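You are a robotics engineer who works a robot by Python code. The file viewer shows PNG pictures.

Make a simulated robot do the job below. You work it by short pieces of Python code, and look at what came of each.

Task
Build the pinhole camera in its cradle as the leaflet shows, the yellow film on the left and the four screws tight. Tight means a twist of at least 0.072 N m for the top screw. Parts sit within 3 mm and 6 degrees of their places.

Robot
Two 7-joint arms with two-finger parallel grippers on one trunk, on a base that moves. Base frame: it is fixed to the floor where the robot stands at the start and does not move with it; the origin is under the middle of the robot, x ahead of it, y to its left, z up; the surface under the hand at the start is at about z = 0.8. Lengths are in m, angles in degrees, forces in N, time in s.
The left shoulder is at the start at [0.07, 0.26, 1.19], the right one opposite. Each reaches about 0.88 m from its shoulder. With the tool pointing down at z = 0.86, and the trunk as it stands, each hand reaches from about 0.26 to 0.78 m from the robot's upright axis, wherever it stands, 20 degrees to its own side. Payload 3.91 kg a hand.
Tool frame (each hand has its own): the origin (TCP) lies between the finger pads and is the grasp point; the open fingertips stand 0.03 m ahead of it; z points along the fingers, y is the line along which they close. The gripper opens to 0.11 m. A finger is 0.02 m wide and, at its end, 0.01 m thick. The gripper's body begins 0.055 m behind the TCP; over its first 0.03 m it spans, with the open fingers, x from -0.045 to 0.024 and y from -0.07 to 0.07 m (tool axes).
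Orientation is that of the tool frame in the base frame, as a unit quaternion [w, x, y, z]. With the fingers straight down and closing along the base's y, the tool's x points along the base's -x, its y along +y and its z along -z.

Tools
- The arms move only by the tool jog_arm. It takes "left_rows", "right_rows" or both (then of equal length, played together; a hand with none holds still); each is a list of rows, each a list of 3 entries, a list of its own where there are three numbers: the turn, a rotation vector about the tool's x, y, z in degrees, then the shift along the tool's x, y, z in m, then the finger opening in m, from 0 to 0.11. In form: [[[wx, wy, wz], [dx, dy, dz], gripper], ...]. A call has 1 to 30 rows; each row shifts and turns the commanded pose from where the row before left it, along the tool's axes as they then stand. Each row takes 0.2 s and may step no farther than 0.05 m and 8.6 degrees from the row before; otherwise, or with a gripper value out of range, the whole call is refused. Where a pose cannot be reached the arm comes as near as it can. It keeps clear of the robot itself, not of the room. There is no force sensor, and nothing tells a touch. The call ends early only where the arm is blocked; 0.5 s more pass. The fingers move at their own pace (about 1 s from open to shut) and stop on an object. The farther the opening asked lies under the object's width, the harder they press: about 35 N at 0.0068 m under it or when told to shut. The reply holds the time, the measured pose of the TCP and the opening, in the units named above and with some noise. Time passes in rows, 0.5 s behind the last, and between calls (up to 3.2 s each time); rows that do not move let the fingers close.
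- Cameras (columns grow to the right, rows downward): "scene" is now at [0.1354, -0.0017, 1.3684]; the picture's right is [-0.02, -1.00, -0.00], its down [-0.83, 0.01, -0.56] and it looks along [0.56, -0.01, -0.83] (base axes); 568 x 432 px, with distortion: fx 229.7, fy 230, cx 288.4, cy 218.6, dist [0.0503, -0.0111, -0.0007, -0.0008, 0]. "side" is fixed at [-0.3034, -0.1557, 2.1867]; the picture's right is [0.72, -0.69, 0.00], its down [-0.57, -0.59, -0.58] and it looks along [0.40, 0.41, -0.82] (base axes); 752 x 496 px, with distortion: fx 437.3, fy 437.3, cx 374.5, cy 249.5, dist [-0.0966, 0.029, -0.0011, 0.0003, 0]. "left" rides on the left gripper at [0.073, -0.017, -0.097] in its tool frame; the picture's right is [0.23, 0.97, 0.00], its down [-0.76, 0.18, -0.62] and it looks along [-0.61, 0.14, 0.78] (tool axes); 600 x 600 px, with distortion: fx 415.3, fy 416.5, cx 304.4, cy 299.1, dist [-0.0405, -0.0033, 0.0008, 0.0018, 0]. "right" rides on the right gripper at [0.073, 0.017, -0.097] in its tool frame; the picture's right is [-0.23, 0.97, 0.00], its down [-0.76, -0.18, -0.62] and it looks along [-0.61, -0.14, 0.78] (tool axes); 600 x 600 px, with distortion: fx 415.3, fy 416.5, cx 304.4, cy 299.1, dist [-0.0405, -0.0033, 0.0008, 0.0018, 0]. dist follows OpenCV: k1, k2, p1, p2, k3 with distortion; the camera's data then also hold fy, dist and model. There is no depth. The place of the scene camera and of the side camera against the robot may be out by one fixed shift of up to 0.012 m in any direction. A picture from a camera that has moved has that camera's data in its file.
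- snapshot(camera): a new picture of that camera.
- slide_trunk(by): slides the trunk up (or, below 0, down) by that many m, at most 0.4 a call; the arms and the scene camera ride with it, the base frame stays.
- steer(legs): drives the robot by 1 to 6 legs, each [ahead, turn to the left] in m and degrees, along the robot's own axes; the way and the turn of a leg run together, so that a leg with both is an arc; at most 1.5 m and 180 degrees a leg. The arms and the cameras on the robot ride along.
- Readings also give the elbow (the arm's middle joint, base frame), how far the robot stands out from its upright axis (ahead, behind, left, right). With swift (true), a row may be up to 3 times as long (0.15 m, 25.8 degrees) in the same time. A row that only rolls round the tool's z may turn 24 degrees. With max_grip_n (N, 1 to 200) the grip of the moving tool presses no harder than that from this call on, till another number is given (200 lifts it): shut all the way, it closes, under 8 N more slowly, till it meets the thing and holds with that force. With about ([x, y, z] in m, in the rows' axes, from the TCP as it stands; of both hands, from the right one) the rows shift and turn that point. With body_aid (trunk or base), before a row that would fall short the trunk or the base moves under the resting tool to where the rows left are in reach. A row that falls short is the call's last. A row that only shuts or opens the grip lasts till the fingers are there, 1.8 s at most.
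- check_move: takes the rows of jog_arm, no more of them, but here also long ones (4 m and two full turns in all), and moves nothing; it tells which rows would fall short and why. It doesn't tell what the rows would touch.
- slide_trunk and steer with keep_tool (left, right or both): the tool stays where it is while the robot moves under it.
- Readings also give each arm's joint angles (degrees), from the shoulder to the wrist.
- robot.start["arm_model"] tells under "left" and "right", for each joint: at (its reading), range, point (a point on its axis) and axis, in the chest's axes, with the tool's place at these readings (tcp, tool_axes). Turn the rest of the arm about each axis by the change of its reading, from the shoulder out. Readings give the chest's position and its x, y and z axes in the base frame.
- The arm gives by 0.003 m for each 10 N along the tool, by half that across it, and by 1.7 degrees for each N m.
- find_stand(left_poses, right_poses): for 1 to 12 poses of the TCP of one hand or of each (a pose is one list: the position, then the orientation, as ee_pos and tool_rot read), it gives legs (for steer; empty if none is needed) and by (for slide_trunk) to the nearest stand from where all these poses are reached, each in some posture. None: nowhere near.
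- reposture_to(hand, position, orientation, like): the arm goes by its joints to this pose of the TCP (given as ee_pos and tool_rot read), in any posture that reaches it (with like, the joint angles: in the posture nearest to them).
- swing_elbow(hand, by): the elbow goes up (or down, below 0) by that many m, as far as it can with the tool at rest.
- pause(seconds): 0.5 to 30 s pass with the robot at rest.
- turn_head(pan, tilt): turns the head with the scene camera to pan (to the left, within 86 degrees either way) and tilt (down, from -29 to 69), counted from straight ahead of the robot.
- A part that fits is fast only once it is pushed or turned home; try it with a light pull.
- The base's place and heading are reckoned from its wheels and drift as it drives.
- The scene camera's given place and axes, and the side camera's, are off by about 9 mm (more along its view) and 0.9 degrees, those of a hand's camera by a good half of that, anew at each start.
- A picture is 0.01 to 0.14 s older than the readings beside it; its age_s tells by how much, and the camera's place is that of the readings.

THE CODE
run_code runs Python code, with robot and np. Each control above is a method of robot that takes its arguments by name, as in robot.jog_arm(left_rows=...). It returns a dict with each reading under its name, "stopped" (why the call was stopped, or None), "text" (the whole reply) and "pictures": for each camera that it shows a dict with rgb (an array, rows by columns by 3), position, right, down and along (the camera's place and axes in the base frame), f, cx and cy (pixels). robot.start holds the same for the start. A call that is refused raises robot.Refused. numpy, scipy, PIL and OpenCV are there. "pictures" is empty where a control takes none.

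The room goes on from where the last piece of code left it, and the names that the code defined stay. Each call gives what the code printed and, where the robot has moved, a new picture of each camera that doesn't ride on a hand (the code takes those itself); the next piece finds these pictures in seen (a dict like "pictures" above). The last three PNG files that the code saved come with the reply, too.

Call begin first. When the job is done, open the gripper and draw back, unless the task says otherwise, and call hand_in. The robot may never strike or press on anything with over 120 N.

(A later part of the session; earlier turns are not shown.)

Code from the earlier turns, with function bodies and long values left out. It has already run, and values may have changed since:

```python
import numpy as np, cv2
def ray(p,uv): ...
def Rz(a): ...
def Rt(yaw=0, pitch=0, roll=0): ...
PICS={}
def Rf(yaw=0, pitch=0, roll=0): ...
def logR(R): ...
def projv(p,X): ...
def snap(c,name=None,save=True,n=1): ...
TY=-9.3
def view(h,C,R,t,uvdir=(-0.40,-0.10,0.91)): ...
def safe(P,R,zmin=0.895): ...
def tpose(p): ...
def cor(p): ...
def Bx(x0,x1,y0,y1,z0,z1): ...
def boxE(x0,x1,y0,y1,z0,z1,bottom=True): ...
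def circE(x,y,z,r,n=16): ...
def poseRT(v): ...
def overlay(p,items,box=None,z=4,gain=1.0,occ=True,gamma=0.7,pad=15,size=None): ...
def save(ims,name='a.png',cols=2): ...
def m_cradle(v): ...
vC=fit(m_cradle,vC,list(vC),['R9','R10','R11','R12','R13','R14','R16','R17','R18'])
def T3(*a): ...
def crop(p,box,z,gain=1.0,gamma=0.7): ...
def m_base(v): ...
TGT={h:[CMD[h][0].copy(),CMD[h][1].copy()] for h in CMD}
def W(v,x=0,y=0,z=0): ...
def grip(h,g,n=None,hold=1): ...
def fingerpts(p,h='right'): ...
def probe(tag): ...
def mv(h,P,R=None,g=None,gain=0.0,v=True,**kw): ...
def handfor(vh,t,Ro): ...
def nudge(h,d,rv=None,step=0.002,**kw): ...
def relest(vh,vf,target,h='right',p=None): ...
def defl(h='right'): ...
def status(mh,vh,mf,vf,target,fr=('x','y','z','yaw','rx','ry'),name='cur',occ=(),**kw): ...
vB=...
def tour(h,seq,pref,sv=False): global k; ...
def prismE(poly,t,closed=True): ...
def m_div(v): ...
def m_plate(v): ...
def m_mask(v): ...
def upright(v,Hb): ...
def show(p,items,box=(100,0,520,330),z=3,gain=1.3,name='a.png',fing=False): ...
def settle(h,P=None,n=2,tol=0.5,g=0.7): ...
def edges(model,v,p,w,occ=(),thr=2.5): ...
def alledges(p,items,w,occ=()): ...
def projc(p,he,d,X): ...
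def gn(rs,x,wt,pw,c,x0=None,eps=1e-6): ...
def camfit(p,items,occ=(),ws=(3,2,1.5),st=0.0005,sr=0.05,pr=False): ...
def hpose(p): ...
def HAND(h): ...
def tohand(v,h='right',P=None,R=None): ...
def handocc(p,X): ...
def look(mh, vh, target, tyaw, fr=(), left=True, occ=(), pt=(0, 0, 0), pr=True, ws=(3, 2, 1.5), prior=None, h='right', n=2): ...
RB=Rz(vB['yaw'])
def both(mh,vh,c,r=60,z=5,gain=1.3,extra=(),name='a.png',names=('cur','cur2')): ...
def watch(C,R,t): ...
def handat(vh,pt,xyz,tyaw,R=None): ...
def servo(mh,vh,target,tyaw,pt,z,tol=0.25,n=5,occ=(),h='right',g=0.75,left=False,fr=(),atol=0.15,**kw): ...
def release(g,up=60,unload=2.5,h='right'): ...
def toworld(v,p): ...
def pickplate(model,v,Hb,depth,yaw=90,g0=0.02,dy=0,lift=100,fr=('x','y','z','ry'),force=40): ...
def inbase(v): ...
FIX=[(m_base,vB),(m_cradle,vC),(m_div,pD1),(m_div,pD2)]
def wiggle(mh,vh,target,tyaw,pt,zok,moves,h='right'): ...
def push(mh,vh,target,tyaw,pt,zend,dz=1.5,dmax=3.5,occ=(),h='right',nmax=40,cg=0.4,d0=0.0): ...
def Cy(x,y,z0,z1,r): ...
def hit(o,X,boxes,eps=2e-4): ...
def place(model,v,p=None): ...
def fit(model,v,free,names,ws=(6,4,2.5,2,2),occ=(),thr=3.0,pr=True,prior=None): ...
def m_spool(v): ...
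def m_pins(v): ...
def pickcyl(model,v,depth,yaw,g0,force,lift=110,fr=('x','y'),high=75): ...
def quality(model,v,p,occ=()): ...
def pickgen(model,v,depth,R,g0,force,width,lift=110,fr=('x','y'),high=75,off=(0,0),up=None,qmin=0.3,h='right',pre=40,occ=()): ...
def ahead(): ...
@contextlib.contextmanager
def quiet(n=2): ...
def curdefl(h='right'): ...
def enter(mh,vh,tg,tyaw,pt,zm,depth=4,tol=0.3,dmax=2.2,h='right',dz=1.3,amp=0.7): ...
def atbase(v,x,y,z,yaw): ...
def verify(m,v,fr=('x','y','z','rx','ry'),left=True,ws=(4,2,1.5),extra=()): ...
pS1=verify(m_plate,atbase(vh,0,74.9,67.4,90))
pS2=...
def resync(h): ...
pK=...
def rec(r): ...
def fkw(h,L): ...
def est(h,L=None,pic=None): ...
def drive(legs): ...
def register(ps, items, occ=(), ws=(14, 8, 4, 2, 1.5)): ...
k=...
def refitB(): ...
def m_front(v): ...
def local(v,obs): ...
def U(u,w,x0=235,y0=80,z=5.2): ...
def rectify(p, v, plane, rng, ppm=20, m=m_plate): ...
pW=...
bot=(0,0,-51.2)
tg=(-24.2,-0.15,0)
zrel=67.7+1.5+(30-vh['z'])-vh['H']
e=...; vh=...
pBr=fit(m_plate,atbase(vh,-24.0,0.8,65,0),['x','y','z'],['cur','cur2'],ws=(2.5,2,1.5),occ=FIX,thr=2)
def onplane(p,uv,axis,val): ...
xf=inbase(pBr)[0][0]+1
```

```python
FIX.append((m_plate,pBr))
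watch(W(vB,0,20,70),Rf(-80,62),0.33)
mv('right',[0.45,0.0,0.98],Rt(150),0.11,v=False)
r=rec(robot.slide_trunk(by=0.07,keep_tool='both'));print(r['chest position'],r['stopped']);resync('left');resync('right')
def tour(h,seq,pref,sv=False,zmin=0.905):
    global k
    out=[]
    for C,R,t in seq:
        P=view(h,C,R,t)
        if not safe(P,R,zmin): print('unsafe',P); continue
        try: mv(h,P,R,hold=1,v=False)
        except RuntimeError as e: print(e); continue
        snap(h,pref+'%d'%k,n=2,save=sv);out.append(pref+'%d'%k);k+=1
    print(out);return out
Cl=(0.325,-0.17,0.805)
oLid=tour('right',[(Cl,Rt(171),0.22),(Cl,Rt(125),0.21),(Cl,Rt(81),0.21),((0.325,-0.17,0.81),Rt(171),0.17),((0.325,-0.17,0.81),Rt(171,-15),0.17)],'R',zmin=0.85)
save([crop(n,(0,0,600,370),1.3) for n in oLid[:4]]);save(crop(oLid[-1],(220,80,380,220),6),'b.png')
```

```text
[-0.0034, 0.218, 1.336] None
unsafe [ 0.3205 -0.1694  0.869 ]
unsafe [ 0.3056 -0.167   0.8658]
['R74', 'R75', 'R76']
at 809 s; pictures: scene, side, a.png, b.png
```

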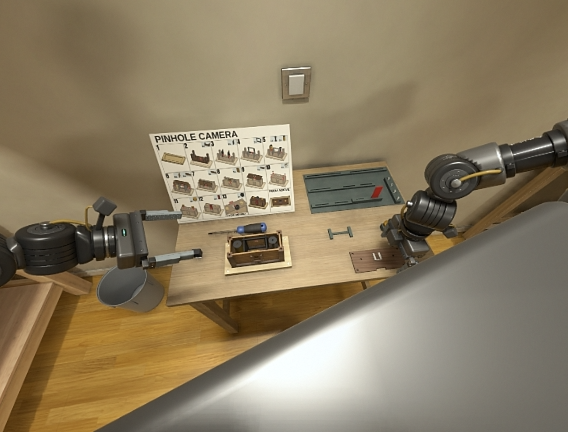

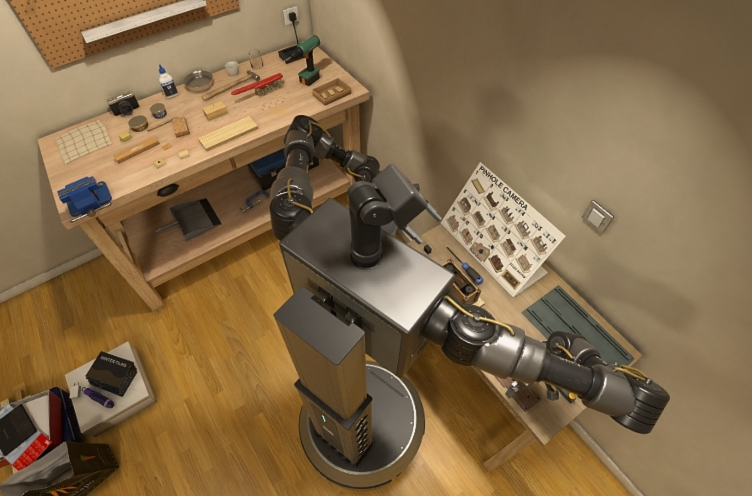

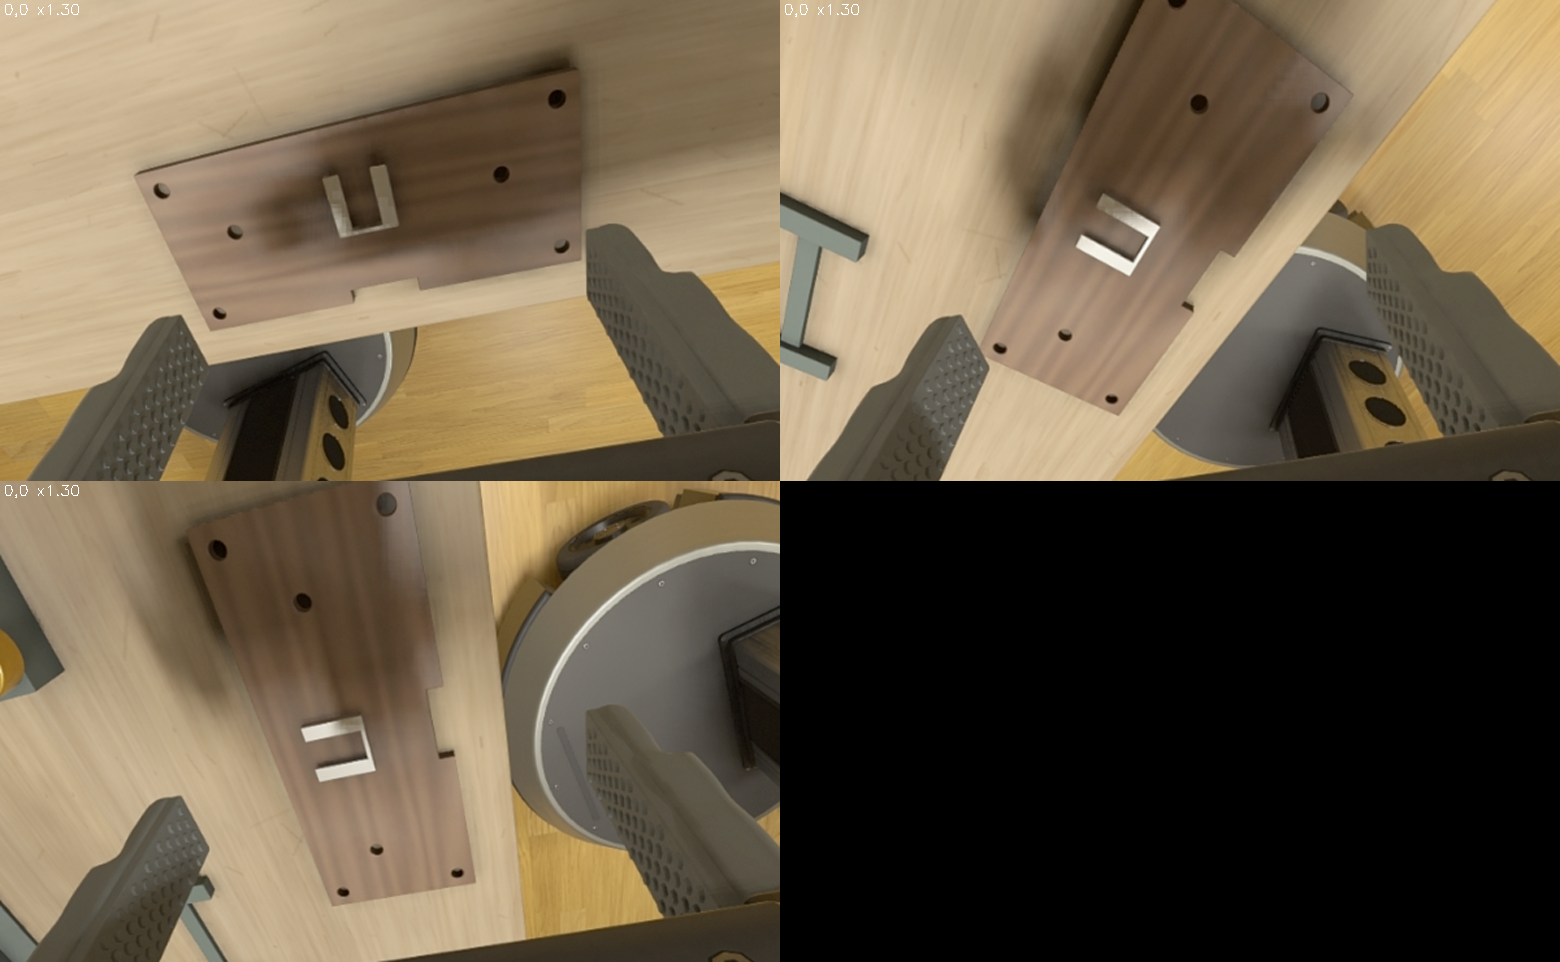

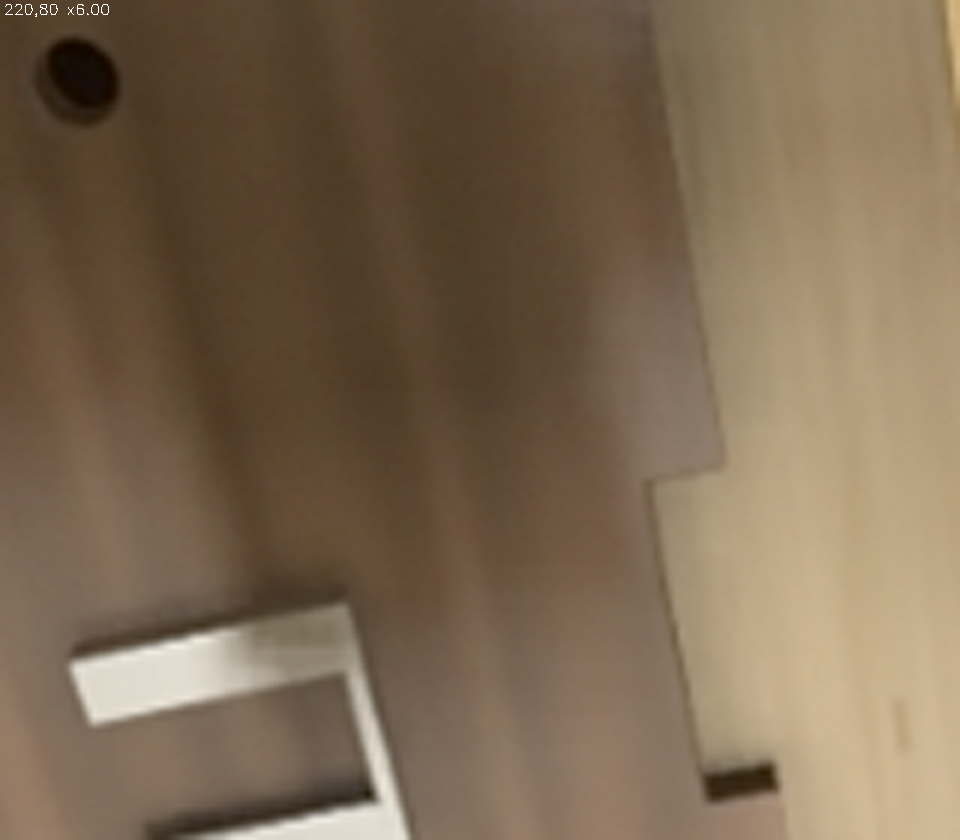

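```python
def m_lid(v):
    w,l,t,nw,nd=v['W']/2,v['L']/2,v['t'],v['nw']/2,v['nd']
    poly=[(w,l),(-w,l),(-w,nw),(-w+nd,nw),(-w+nd,-nw),(-w,-nw),(-w,-l),(w,-l)];E=[]
    for i,(a,b) in enumerate(poly):
        c,d=poly[(i+1)%8];E+=[((a,b,0),(c,d,0)),((a,b,-t),(c,d,-t)),((a,b,0),(a,b,-t))]
    for sy in(-1,1):
        E+=circE(v['kx'],sy*v['ky'],0,v['kr'],10)
        for sx in(-1,1): E+=circE(sx*v['hx'],sy*v['hy'],0,v['hr'],10)
    s0,s1,s2,so,si,sh=[v[n] for n in('s0','s1','s2','so','si','sh')]
    poly=[(s0,so),(s1,so),(s1,si),(s2,si),(s2,-si),(s1,-si),(s1,-so),(s0,-so)]
    E+=[((*poly[i],sh),(*poly[(i+1)%8],sh)) for i in range(8)]+[((s0,sy*so,0),(s1,sy*so,0)) for sy in(-1,1)]+[((s0,-so,0),(s0,so,0)),((s2,-si,0),(s2,si,0))]
    B=[Bx(-w+nd,w,-l,l,-t,0),Bx(-w,w,nw,l,-t,0),Bx(-w,w,-l,-nw,-t,0),Bx(s0,s2,-so,so,0,sh)]+[Bx(s0,s1,sy*si,sy*so,sh-1.2,sh) for sy in(-1,1)]+[Bx(s0,s1,sy*(so-1.8),sy*so,0,sh) for sy in(-1,1)]
    return E,B
a,b,c=oLid[:3];u=lambda x,y,dx=0,dy=0:((x-dx)/1.3,(y-dy)/1.3)
H_=[T3(a,u(161,190),b,u(1000,348,780),c,u(343,891,0,481)),T3(a,u(219,313),b,u(1111,399,780),c,u(457,873,0,481)),T3(a,u(556,98),c,u(218,549,0,481)),T3(a,u(561,246),b,u(1320,102,780),c,u(386,503,0,481))];print(H_)
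Hh=np.array([h_[0] for h_ in H_]);cc=Hh.mean(0);d=Hh[0]+Hh[1]-Hh[2]-Hh[3];yw=np.degrees(np.arctan2(-d[0],d[1]))
for pt in(T3(a,u(323,177),b,u(1076,246,780),c,u(320,781,0,481)),T3(a,u(341,238),b,u(1131,275,780),c,u(375,770,0,481)),T3(a,u(337,175),b,u(1084,234,780),c,u(316,769,0,481)),T3(a,u(354,291),b,u(1183,304,780),c,u(438,753,0,481))): print(Rz(yw).T@(pt[0]-cc),pt[1])
vL=dict(x=cc[0],y=cc[1],z=804.5,yaw=yw,rx=0,ry=0,W=72,L=166,t=4.5,nw=29,nd=6,kx=6,ky=53.5,kr=2.7,hx=28,hy=75,hr=3,s0=-4,s1=20,s2=-2,so=11.5,si=6.3,sh=3.8)
vL=fit(m_lid,vL,[f for f in vL if f not in('rx','ry')],oLid+['R55','R54'],ws=(5,3,2,1.5),thr=2.5)
save([overlay(n,[(m_lid,vL)],(200,70,460,270),3) for n in oLid[:2]])
```

```text
[(array([374.2, -97.7, 805.2]), np.float64(0.8)), (array([319.1, -88.8, 806.2]), np.float64(0.7)), (array([ 349.5, -245.7,  804.6]), np.float64(0.9)), (array([ 294.1, -236.5,  805.2]), np.float64(0.7))]
[19.6746 11.9007  4.    ] 1.6
[-3.9156 11.0792  5.7   ] 1.0
[19.3042  6.2613  4.1   ] 1.3
[-29.6463  12.7373   1.2   ] 1.1
x=334.31(0.02) y=-167.12(0.04) z=805.35(0.07) yaw=-9.54(0.02) W=72.05(0.04) L=165.11(0.09) t=4.75(0.16) nw=29.59(0.23) nd=6.46(0.08) kx=5.96(0.11) ky=53.19(0.12) kr=3.05(0.08) hx=28.02(0.08) hy=74.74(0.10) hr=3.01(0.06) s0=-3.73(0.08) s1=20.21(0.13) s2=-2.15(0.11) so=11.86(0.05) si=6.05(0.06) sh=4.85(0.13) | n 2967 med 0.37
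at 809 s; pictures: a.png
```

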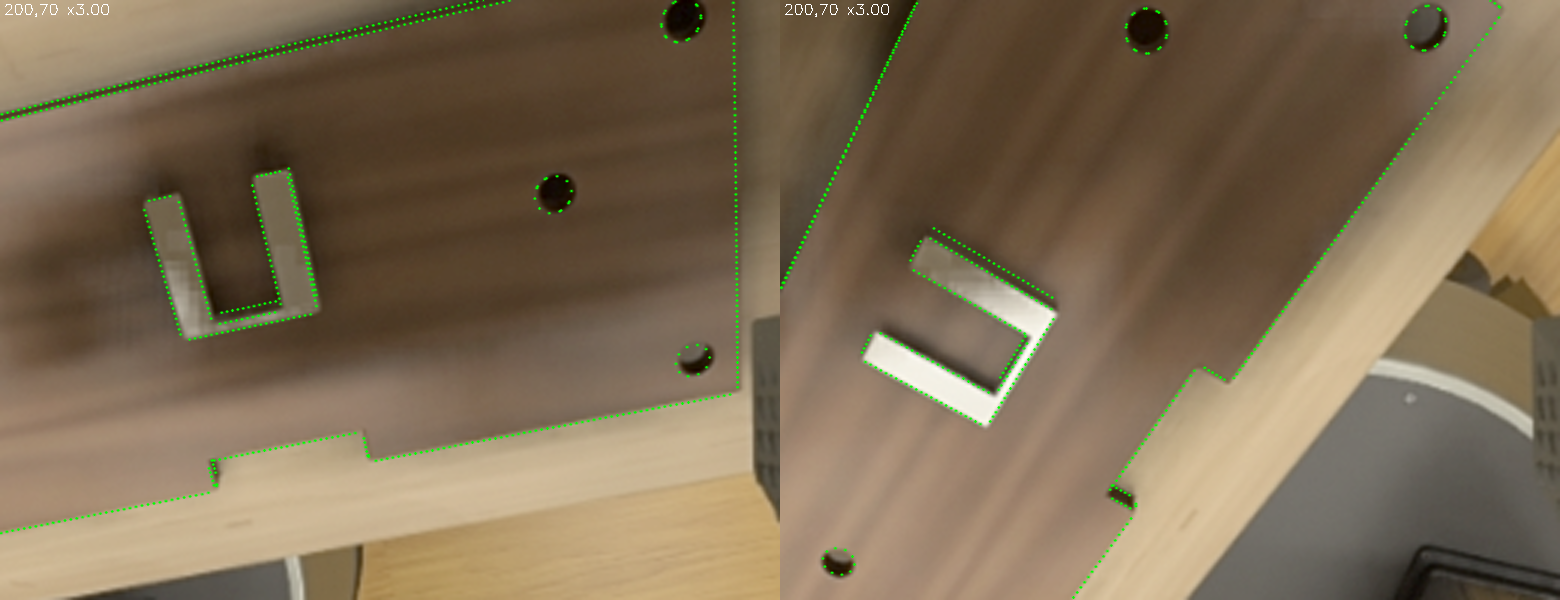

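```python
vL.update(z=805.1,t=5,L=165.8,hy=74.95,ky=53.5)
Rg=Rt(vL['yaw']+90)
mv('right',W(vL,3.25,0,75),Rg,0.082,gain=.4,hold=2)
mv('right',W(vL,3.25,0,45),step=0.005,gain=.4)
p=snap('right','pk',save=False,n=2);v2=fit(m_lid,vL,['x','y','z','yaw'],[p],ws=(3,2,1.5),thr=2.5,prior=dict(x=.5,y=.5,z=.6,yaw=.2));print(quality(m_lid,v2,p))
mv('right',W(v2,3.25,0,31),Rt(v2['yaw']+90),step=0.003,gain=.3)
for i in range(4):
    p=snap('right','pk',save=False,n=2);v3=fit(m_lid,v2,['x','y','z','yaw'],[p],ws=(3,2,1.5),thr=2.5,prior=dict(x=.5,y=.5,z=.6,yaw=.2),pr=False)
    t_,R_=poseRT(v3);e=R_.T@(tpose(p)[0]-t_)*1000-[3.25,0,25.6];print(np.round(e,2),defl())
    if abs(e[2])<0.35 and np.abs(e[:2]).max()<0.8: break
    nudge('right',R_@(-e*[0.6,0.6,0.85]),step=0.0015)
g=grip('right',0.0,35,hold=2)
vh=tohand(v3,'right',*tpose(p))
nudge('right',[0,0,10],step=0.002)
p=snap('right','H1',save=False,n=2);vh=fit(m_lid,vh,['x','y','z','yaw','rx','ry'],[p],ws=(5,3,2,1.5),thr=2.5)
save(overlay(p,[(m_lid,vh)],(0,0,600,380),2))
```

```text
right tgt [ 337.5 -167.7  880.1] err [-1.4  0.4  1.9] [ 0.01 -0.16 -0.01] open 0.082
right tgt [ 337.5 -167.7  850.1] err [-0.3  0.3  0.9] [ 0.02 -0.11  0.06] open 0.082
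x=334.48(0.04) y=-167.06(0.06) z=805.24(0.10) yaw=-9.53(0.03) | n 516 med 0.20
0.80752945
right tgt [ 337.7 -167.6  836.2] err [ 1.3 -1.3  1.1] [ 0.05 -0.1  -0.  ] open 0.082
[ 1.22 -0.88  6.01] [ 1.1 -0.7  1. ]
[1.25 0.24 1.86] [ 1.3 -0.1  1.6]
[ 0.42  0.01 -0.15] [1.5 0.2 1.6]
opening 0.0644 
x=-0.29(0.08) y=3.29(0.06) z=25.39(0.17) yaw=-90.18(0.07) rx=180.38(0.18) ry=0.57(0.29) | n 424 med 0.23
at 817 s; pictures: scene, side, a.png
```

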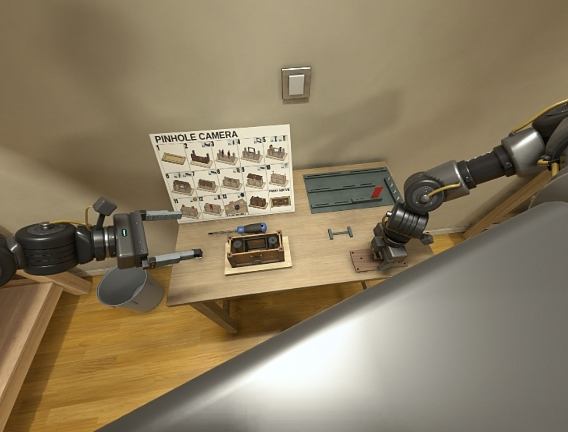

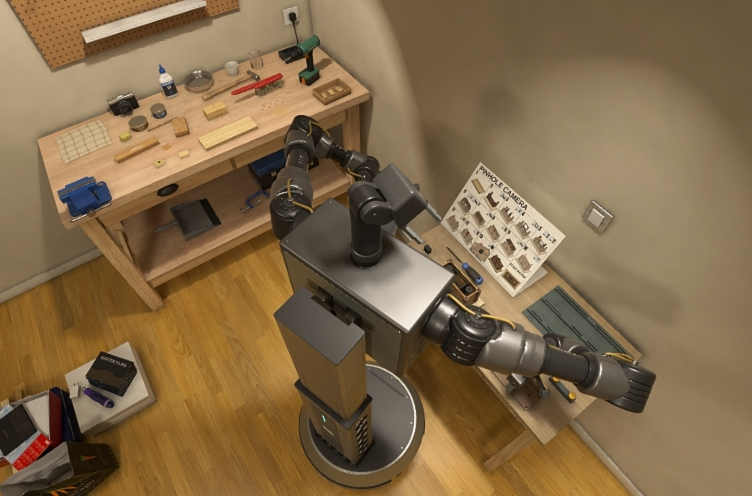

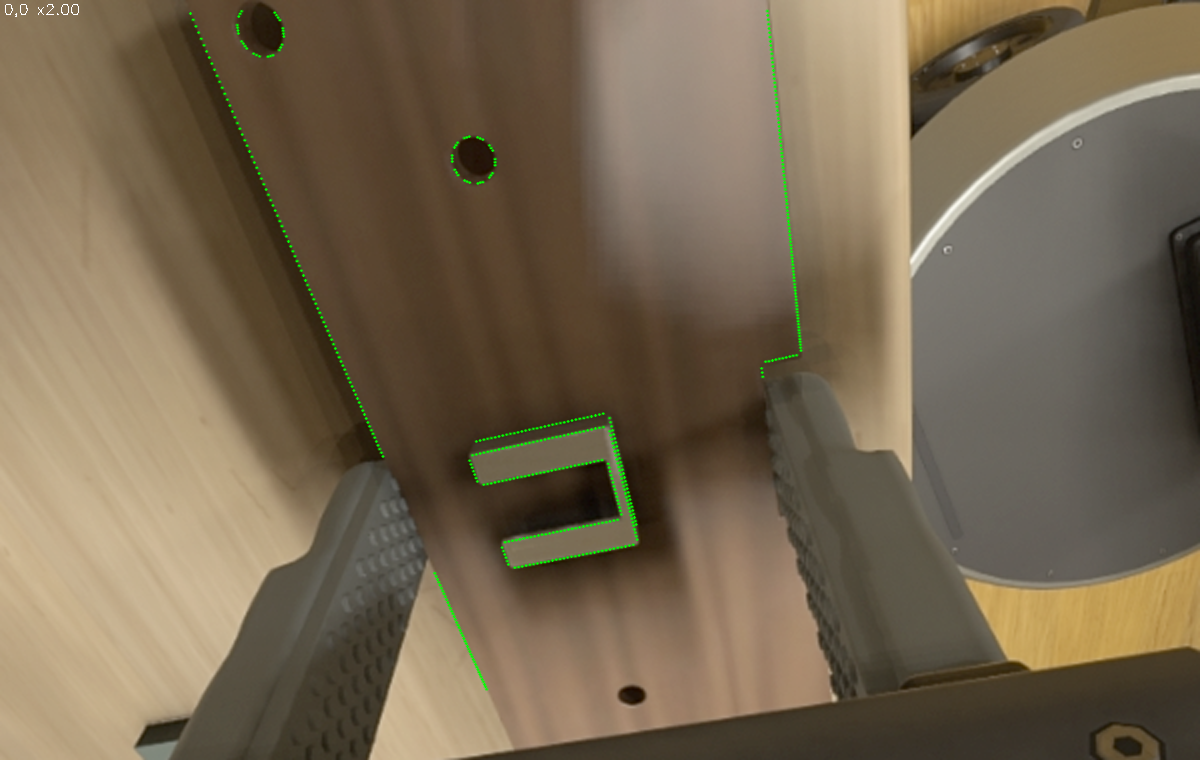

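```python
def look2(mh,vh,target,tyaw,pt=(0,0,0),h='right',n=2,ws=(3,2,1.5),fr=(),occ=()):
    oth='left' if h=='right' else 'right'
    p=snap(h,'cur',save=False,n=n);q=snap(oth,'cur2',save=False,n=n);q['pair']=p;oc=[(mh,vh)]+list(occ)
    camfit(q,FIX,oc);p['d']=np.zeros(6)
    if fr: vh=fit(mh,vh,list(fr),[p],ws=(3,2,1.5),occ=FIX,thr=2.5,pr=False,prior={f:0.5 for f in fr});oc=[(mh,vh)]+list(occ)
    qc=cor(q)
    for w in ws:
        X,t1,n1,w1=alledges(p,FIX,w,oc);Y,t2,n2,w2=edges(mh,vh,q,w,FIX+list(occ));P,R=hpose(p);Yl=(Y-P)@R
        def rs(d):
            p['d']=d;P,R=hpose(p)
            return np.r_[((projc(p,None,d,X)-t1)*n1).sum(1),((projv(qc,Yl@R.T+P)-t2)*n2).sum(1)]
        d,sd_,md=gn(rs,p['d'].copy(),np.r_[w1,w2]*0.3,np.r_[[1/0.0006]*3,[1/np.radians(0.06)]*3],max(.4,w/5));p['d']=d
    _,_,t,R=place(mh,vh,p);tf,Rb=poseRT(vB)
    e=Rb.T@(t+R@np.array(pt)/1000-tf)*1000-np.array(target);a=np.degrees(logR(Rb.T@R@Rz(tyaw).T))
    print('e',np.round(e,2),'a',np.round(a,2),'defl',np.round(curdefl(h),1),'n',len(X),len(Y),'sd',np.round(sd_[:3]*1000,2),'md %.2f'%md);return vh,e,a
def servo2(mh,vh,target,tyaw,pt,z,tol=0.25,n=5,h='right',g=0.75,atol=0.12,**kw):
    for i in range(n+1):
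        vh,e,a=look2(mh,vh,target,tyaw,pt=pt,h=h,n=1,**kw)
        if (np.abs(e[:2]).max()<tol and abs(e[2]-z)<0.6 and np.abs(a).max()<2*atol) or i==n: break
        c=-g*e;c[2]=(z-e[2])*(1 if abs(z-e[2])>2 else 0.7);da=np.where(np.abs(a)>atol,-0.7*a,0)
        _,_,t,R=place(mh,vh,PICS['cur']);lever=(t+R@np.array(pt)/1000-hpose(PICS['cur'])[0])*1000
        nudge(h,RB@c-np.cross(RB@np.radians(da),lever),RB@da if da.any() else None)
    return vh,e,a
nudge('right',[10,0,40],step=0.008)
mv('right',[0.42,-0.08,0.95],step=0.012,v=False)
r=rec(robot.slide_trunk(by=-0.05,keep_tool='both'));resync('left');resync('right')
watch(W(vB,-10,35,60),Rf(-58,70),0.28);print(RB.T@(TGT['left'][0]-W(vB)))
mv('right',*handat(vh,(0,0,0),(0,0,100),0),step=0.012,gain=.4)
mv('right',*handat(vh,(0,0,0),(0,0,84),0),step=0.004,gain=.3)
tg=(0,0,73)
vh,e,a=look(m_lid,vh,tg,0,fr=('x','y','z','rx','ry','yaw'),prior=dict(z=.5))
vh,e,a=look2(m_lid,vh,tg,0)
save([overlay('cur',[(m_lid,vh)]+FIX,(50,0,500,330),1.7,1.2),overlay('cur2',[(m_lid,vh)]+FIX,(170,20,500,300),2.5,1.2)])
```

```text
[-0.0913  0.1439  0.1516]
right tgt [462.5 200.8 948.9] err [ 0.8  1.4 -1.9] [-0.09 -0.13  0.01] open 0.0644
right tgt [462.5 200.8 932.9] err [ 1.8  0.2 -1. ] [-0.06 -0.1  -0.05] open 0.0644
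x=0.03(0.04) y=3.37(0.03) z=24.67(0.05) rx=180.15(0.07) ry=-0.30(0.12) yaw=-90.14(0.04) | n 845 med 0.29
e [ 2.4   0.08 10.51] a [-0.25  0.69 -0.13] defl [ 1.9  0.3 -1.1]
e [ 2.4   0.08 10.63] a [-0.26  0.68 -0.12] defl [ 1.9  0.3 -1. ] n 70 411 sd [0.19 0.22 0.18] md 0.22
at 831 s; pictures: scene, side, a.png
```

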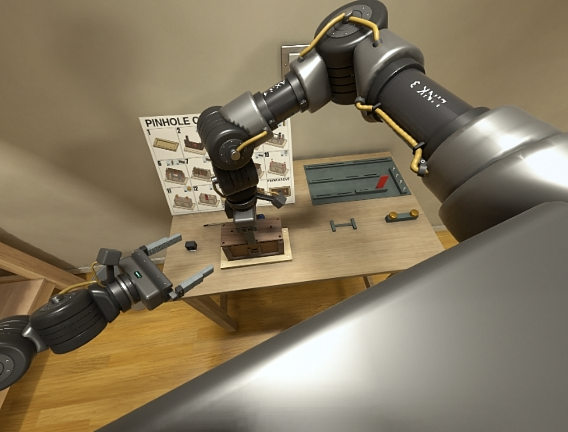

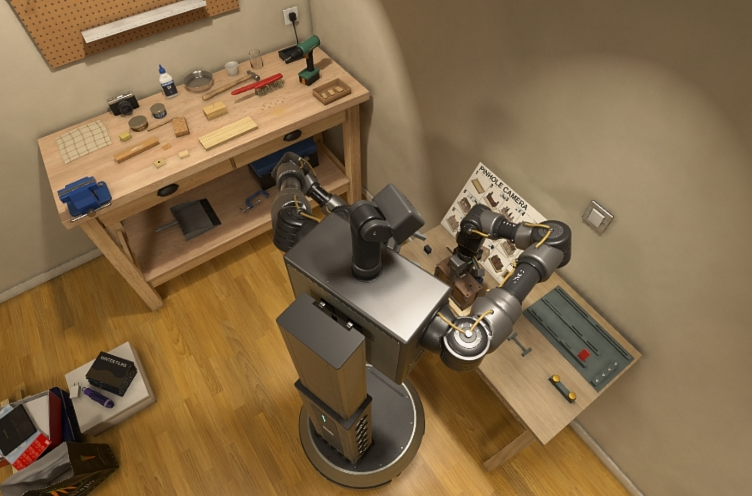

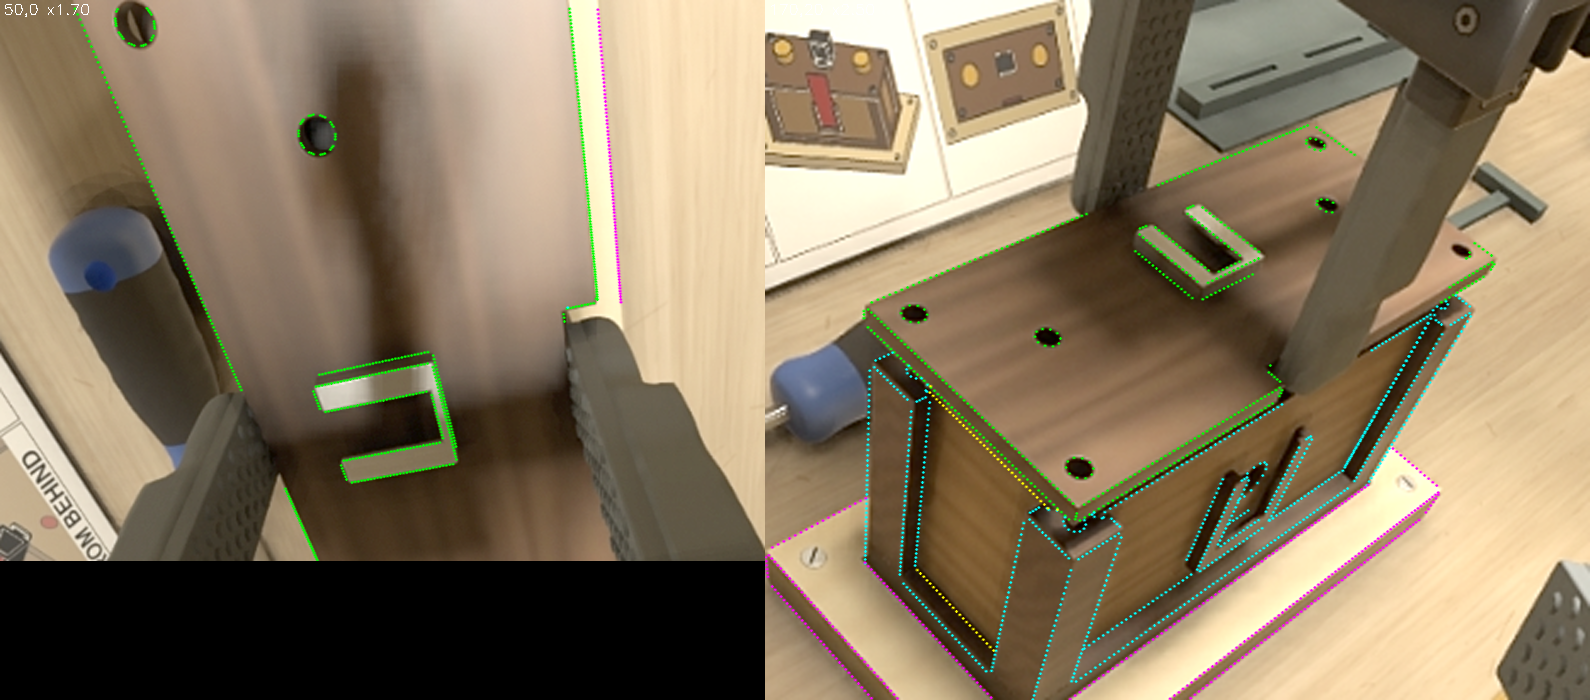

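```python
vh,e,a=servo2(m_lid,vh,tg,0,(0,0,0),4,tol=0.5,n=2)
vh,e,a=look(m_lid,vh,tg,0,fr=('x','y','z','rx','ry','yaw'),prior=dict(z=.5))
vh,e,a=servo2(m_lid,vh,tg,0,(0,0,0),1.0,tol=0.25,n=6)
for i in range(2):
    nudge('right',RB@[-0.3*e[0],-0.3*e[1],-0.9],step=0.0005);vh,e,a=look2(m_lid,vh,tg,0)
```

```text
e [ 2.4   0.08 10.63] a [-0.26  0.68 -0.12] defl [ 1.9  0.3 -1. ] n 70 412 sd [0.19 0.22 0.18] md 0.22
e [-0.09 -0.38  3.02] a [-0.29  0.73 -0.09] defl [ 1.4 -0.  -2. ] n 66 398 sd [0.19 0.21 0.18] md 0.18
e [-1.09  0.13  4.12] a [ 0.14 -0.18 -0.06] defl [ 0.2  0.1 -1.5] n 67 398 sd [0.19 0.21 0.18] md 0.21
x=-0.20(0.04) y=3.35(0.03) z=25.11(0.05) rx=179.97(0.07) ry=-0.32(0.13) yaw=-90.12(0.04) | n 849 med 0.28
e [-0.99  0.18  4.2 ] a [-0.02 -0.17 -0.09] defl [ 0.2 -0.1 -1. ]
e [-1.01 -0.02  4.04] a [-0.02 -0.17 -0.09] defl [ 0.2 -0.3 -1.2] n 67 404 sd [0.19 0.21 0.17] md 0.19
e [0.84 0.1  1.27] a [ 0.01 -0.1  -0.13] defl [ 1.3 -0.2 -0.9] n 71 372 sd [0.19 0.22 0.18] md 0.19
e [0.   0.17 1.12] a [ 0.   -0.08 -0.08] defl [ 1.1 -0.1 -0.9] n 70 358 sd [0.19 0.21 0.18] md 0.18
e [-0.21  0.11  1.09] a [ 0.04  0.04 -0.12] defl [ 0.9 -0.1  0. ] n 68 361 sd [0.19 0.22 0.18] md 0.18
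e [-0.19  0.03  1.  ] a [ 0.07  0.17 -0.14] defl [ 1.  -0.2  0.8] n 69 364 sd [0.19 0.21 0.18] md 0.18
at 835 s; pictures: scene, side
```

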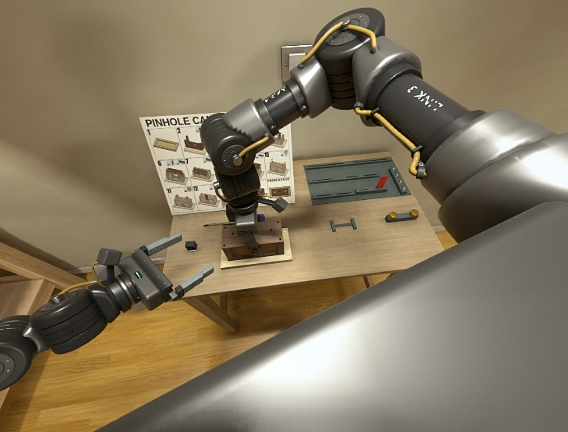

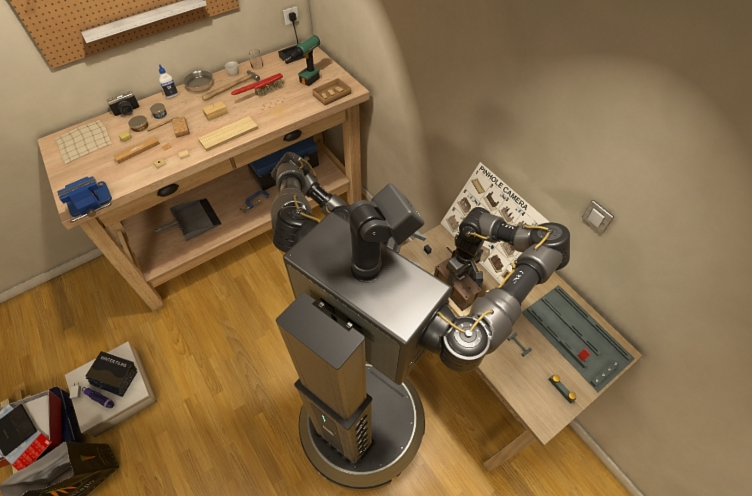

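```python
release(0.078,50,unload=0.8)
mv('right',W(vB,0,0,150),g=0.11,hold=2,v=False)
o=tour('right',[(W(vB,0,-40,70),Rt(80.6),0.2),(W(vB,0,-20,70),Rt(170.6),0.21),(W(vB,-20,-60,60),Rf(45,50),0.22)],'R',zmin=0.915)
snap('left','cur2',save=False,n=3)
pL=atbase(vh,0,0,73.6,0)
for n in o+['cur2']: camfit(PICS[n],FIX,[(m_lid,pL)])
pL=fit(m_lid,pL,['x','y','z','yaw','rx','ry','t'],o+['cur2'],occ=FIX,ws=(3,2,1.5),thr=2.5);print(inbase(pL))
save([crop('cur2',(190,120,350,260),5,1.3),overlay(o[-1],[],(190,40,430,250),3.3,1.4)])
```

```text
opening 0.0784 
right hand would fall short: row 8, 9, 10 (row 8: joint 3, 4 at its end (1 is at the shoulder); short by 0.013 m and 7.0 degrees; the last pose is in reach with the trunk moved by 0.05 m; with body_aid the robot looks for a place from which the rows are in reach)
would fall short
['R77', 'R78']
x=459.21(0.02) y=201.49(0.03) z=897.54(0.04) yaw=-9.61(0.03) rx=0.02(0.04) ry=-0.08(0.09) t=5.24(0.13) | n 1655 med 0.26
(array([ 0.17, -0.01, 73.95]), array([-0.22, -0.08,  0.02]))
at 843 s; pictures: scene, side, a.png
```

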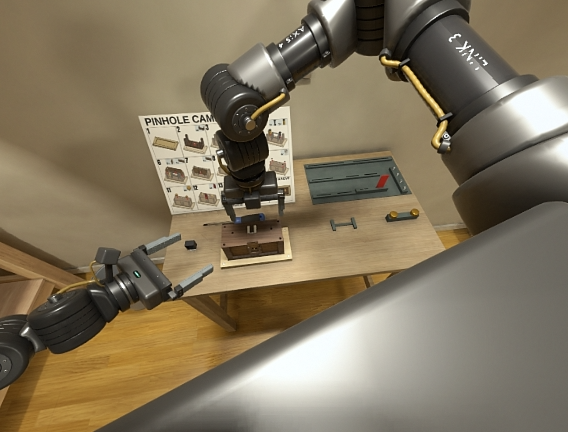

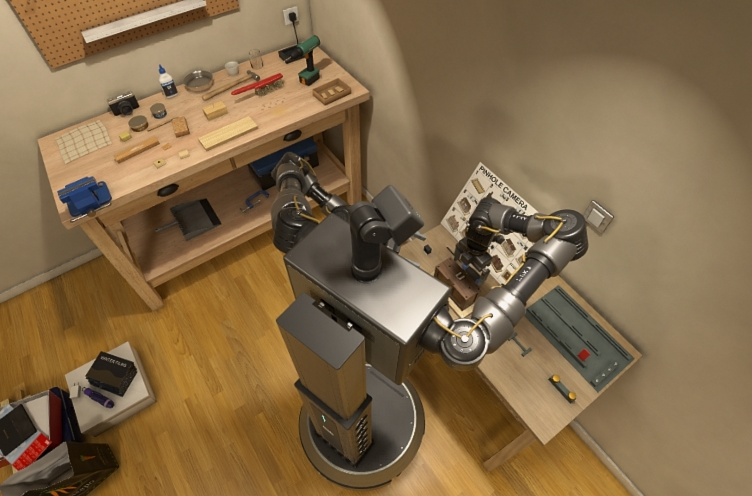

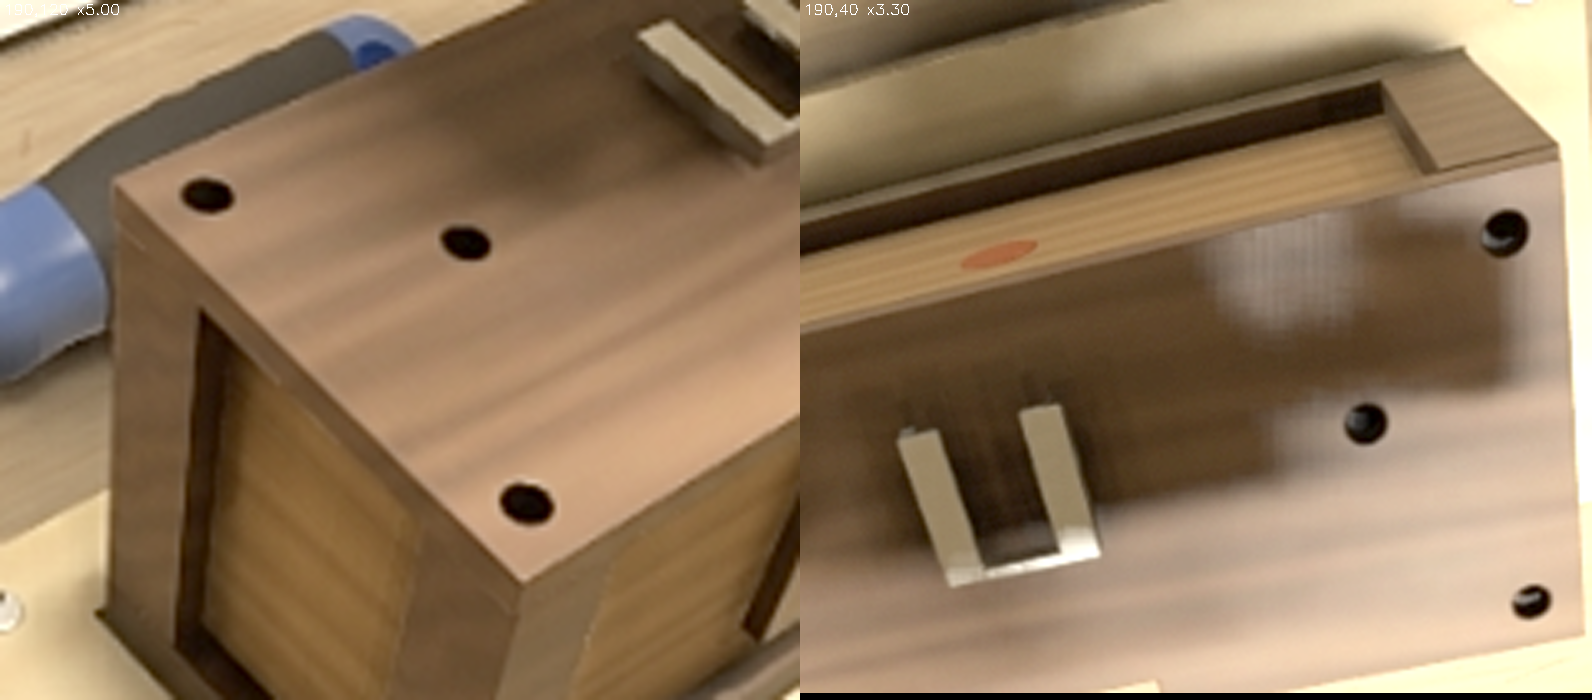

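```python
pL['t']=5.6;FIX=[(m_base,vB),(m_cradle,vC),(m_plate,pS1),(m_plate,pS2),(m_plate,pK),(m_front,pW),(m_lid,pL)]
X=T3('R35',(605/1.3,97/1.3),'R1',(458,63));print(X,T3('R35',(641/1.3,211/1.3),'R1',(474,159)))
mv('right',[0.52,-0.15,1.0],Rt(130),v=False)
r=rec(robot.slide_trunk(by=-0.04,keep_tool='both'));resync('left');resync('right');print(r['chest position'])
Cs=(0.575,-0.362,0.83)
oSc=tour('right',[(Cs,Rt(81),0.19),(Cs,Rt(171),0.19),(Cs,Rf(TY+15,62),0.18),((0.545,-0.357,0.83),Rf(TY+30,75),0.17)],'R',zmin=0.845)
save([crop(n,(220,40,400,260),3.5) for n in oSc[:2]]+[crop(n,(220,80,400,240),3.5) for n in oSc[2:]])
```

```text
(array([ 628.3, -370.6,  819.1]), np.float64(0.4)) (array([ 562.3, -359.1,  819.8]), np.float64(0.4))
[-0.0031, 0.2181, 1.2448]
unsafe [ 0.515  -0.3691  0.8615]
unsafe [ 0.4906 -0.3776  0.8409]
['R79', 'R80']
at 852 s; pictures: scene, side, a.png
```

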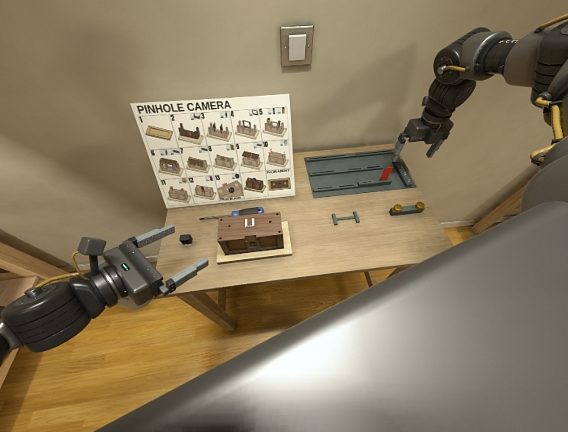

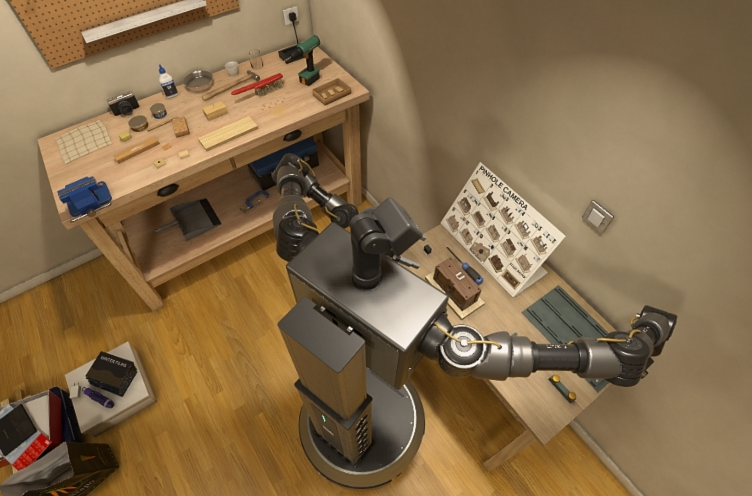

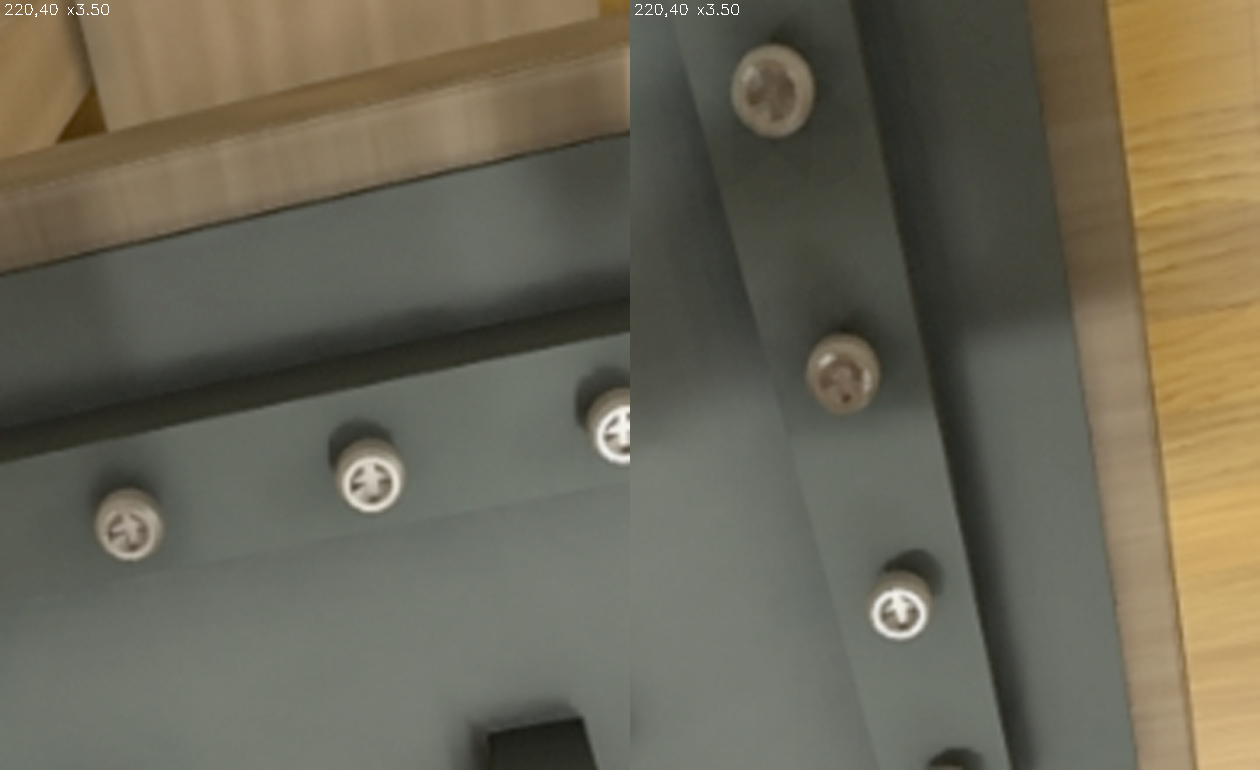

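```python
mv('right',[0.55,-0.35,0.95],Rt(171),v=False)
oSc+=tour('right',[((0.56,-0.358,0.82),Rf(TY+25,62),0.2)],'R',zmin=0.835)
def m_screw(v):
    r,hh,L,rs=v['r'],v['hh'],v['L'],v['rs']
    return circE(0,0,-0.6,r,10)+circE(0,0,-hh,r,10)+(circE(0,0,-hh-L,rs,6) if L>1 else []),[Cy(0,0,-hh,-0.6,r)]+([Cy(0,0,-hh-L,-hh,rs)] if L>1 else [])
def m_box(v): return boxE(-v['a']/2,v['a']/2,-v['b']/2,v['b']/2,-v['c'],0),[Bx(-v['a']/2,v['a']/2,-v['b']/2,v['b']/2,-v['c'],0)]
SC=[]
for i in range(4):
    t_=np.array([628.3,-370.6])+np.array([-33.05,5.6])*i
    v=dict(x=t_[0],y=t_[1],z=820,yaw=-9.4,r=4.6,hh=4.5,L=0,rs=2.5)
    SC.append(fit(m_screw,v,['x','y','z','r'],oSc+['R33','R65','R35','R1'],ws=(4,2.5,1.5),thr=2))
vHo=dict(x=np.mean([s['x'] for s in SC]),y=np.mean([s['y'] for s in SC]),z=815,yaw=-9.4,a=122,b=20,c=13)
vHo=fit(m_box,vHo,['x','y','z','yaw','a','b'],oSc+['R33','R65','R35','R1'],ws=(6,4,2.5,1.5),thr=1.5)
save([overlay(oSc[-1],[(m_screw,s) for s in SC]+[(m_box,vHo)],(220,50,400,240),4.5),crop(oSc[-1],(270,110,360,200),9)])
```

```text
['R81']
x=627.47(0.11) y=-370.13(0.11) z=821.38(0.22) r=4.21(0.08) | n 136 med 0.81
x=594.83(0.10) y=-364.90(0.09) z=821.05(0.18) r=3.99(0.07) | n 164 med 0.56
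x=561.67(0.10) y=-359.49(0.11) z=822.12(0.22) r=4.49(0.08) | n 144 med 0.70
x=529.01(0.11) y=-353.59(0.14) z=822.06(0.25) r=4.60(0.08) | n 103 med 0.57
x=577.67(0.05) y=-360.63(0.02) z=817.15(0.08) yaw=-9.42(0.03) a=123.94(0.10) b=19.29(0.05) | n 1553 med 0.40
at 855 s; pictures: scene, side, a.png
```

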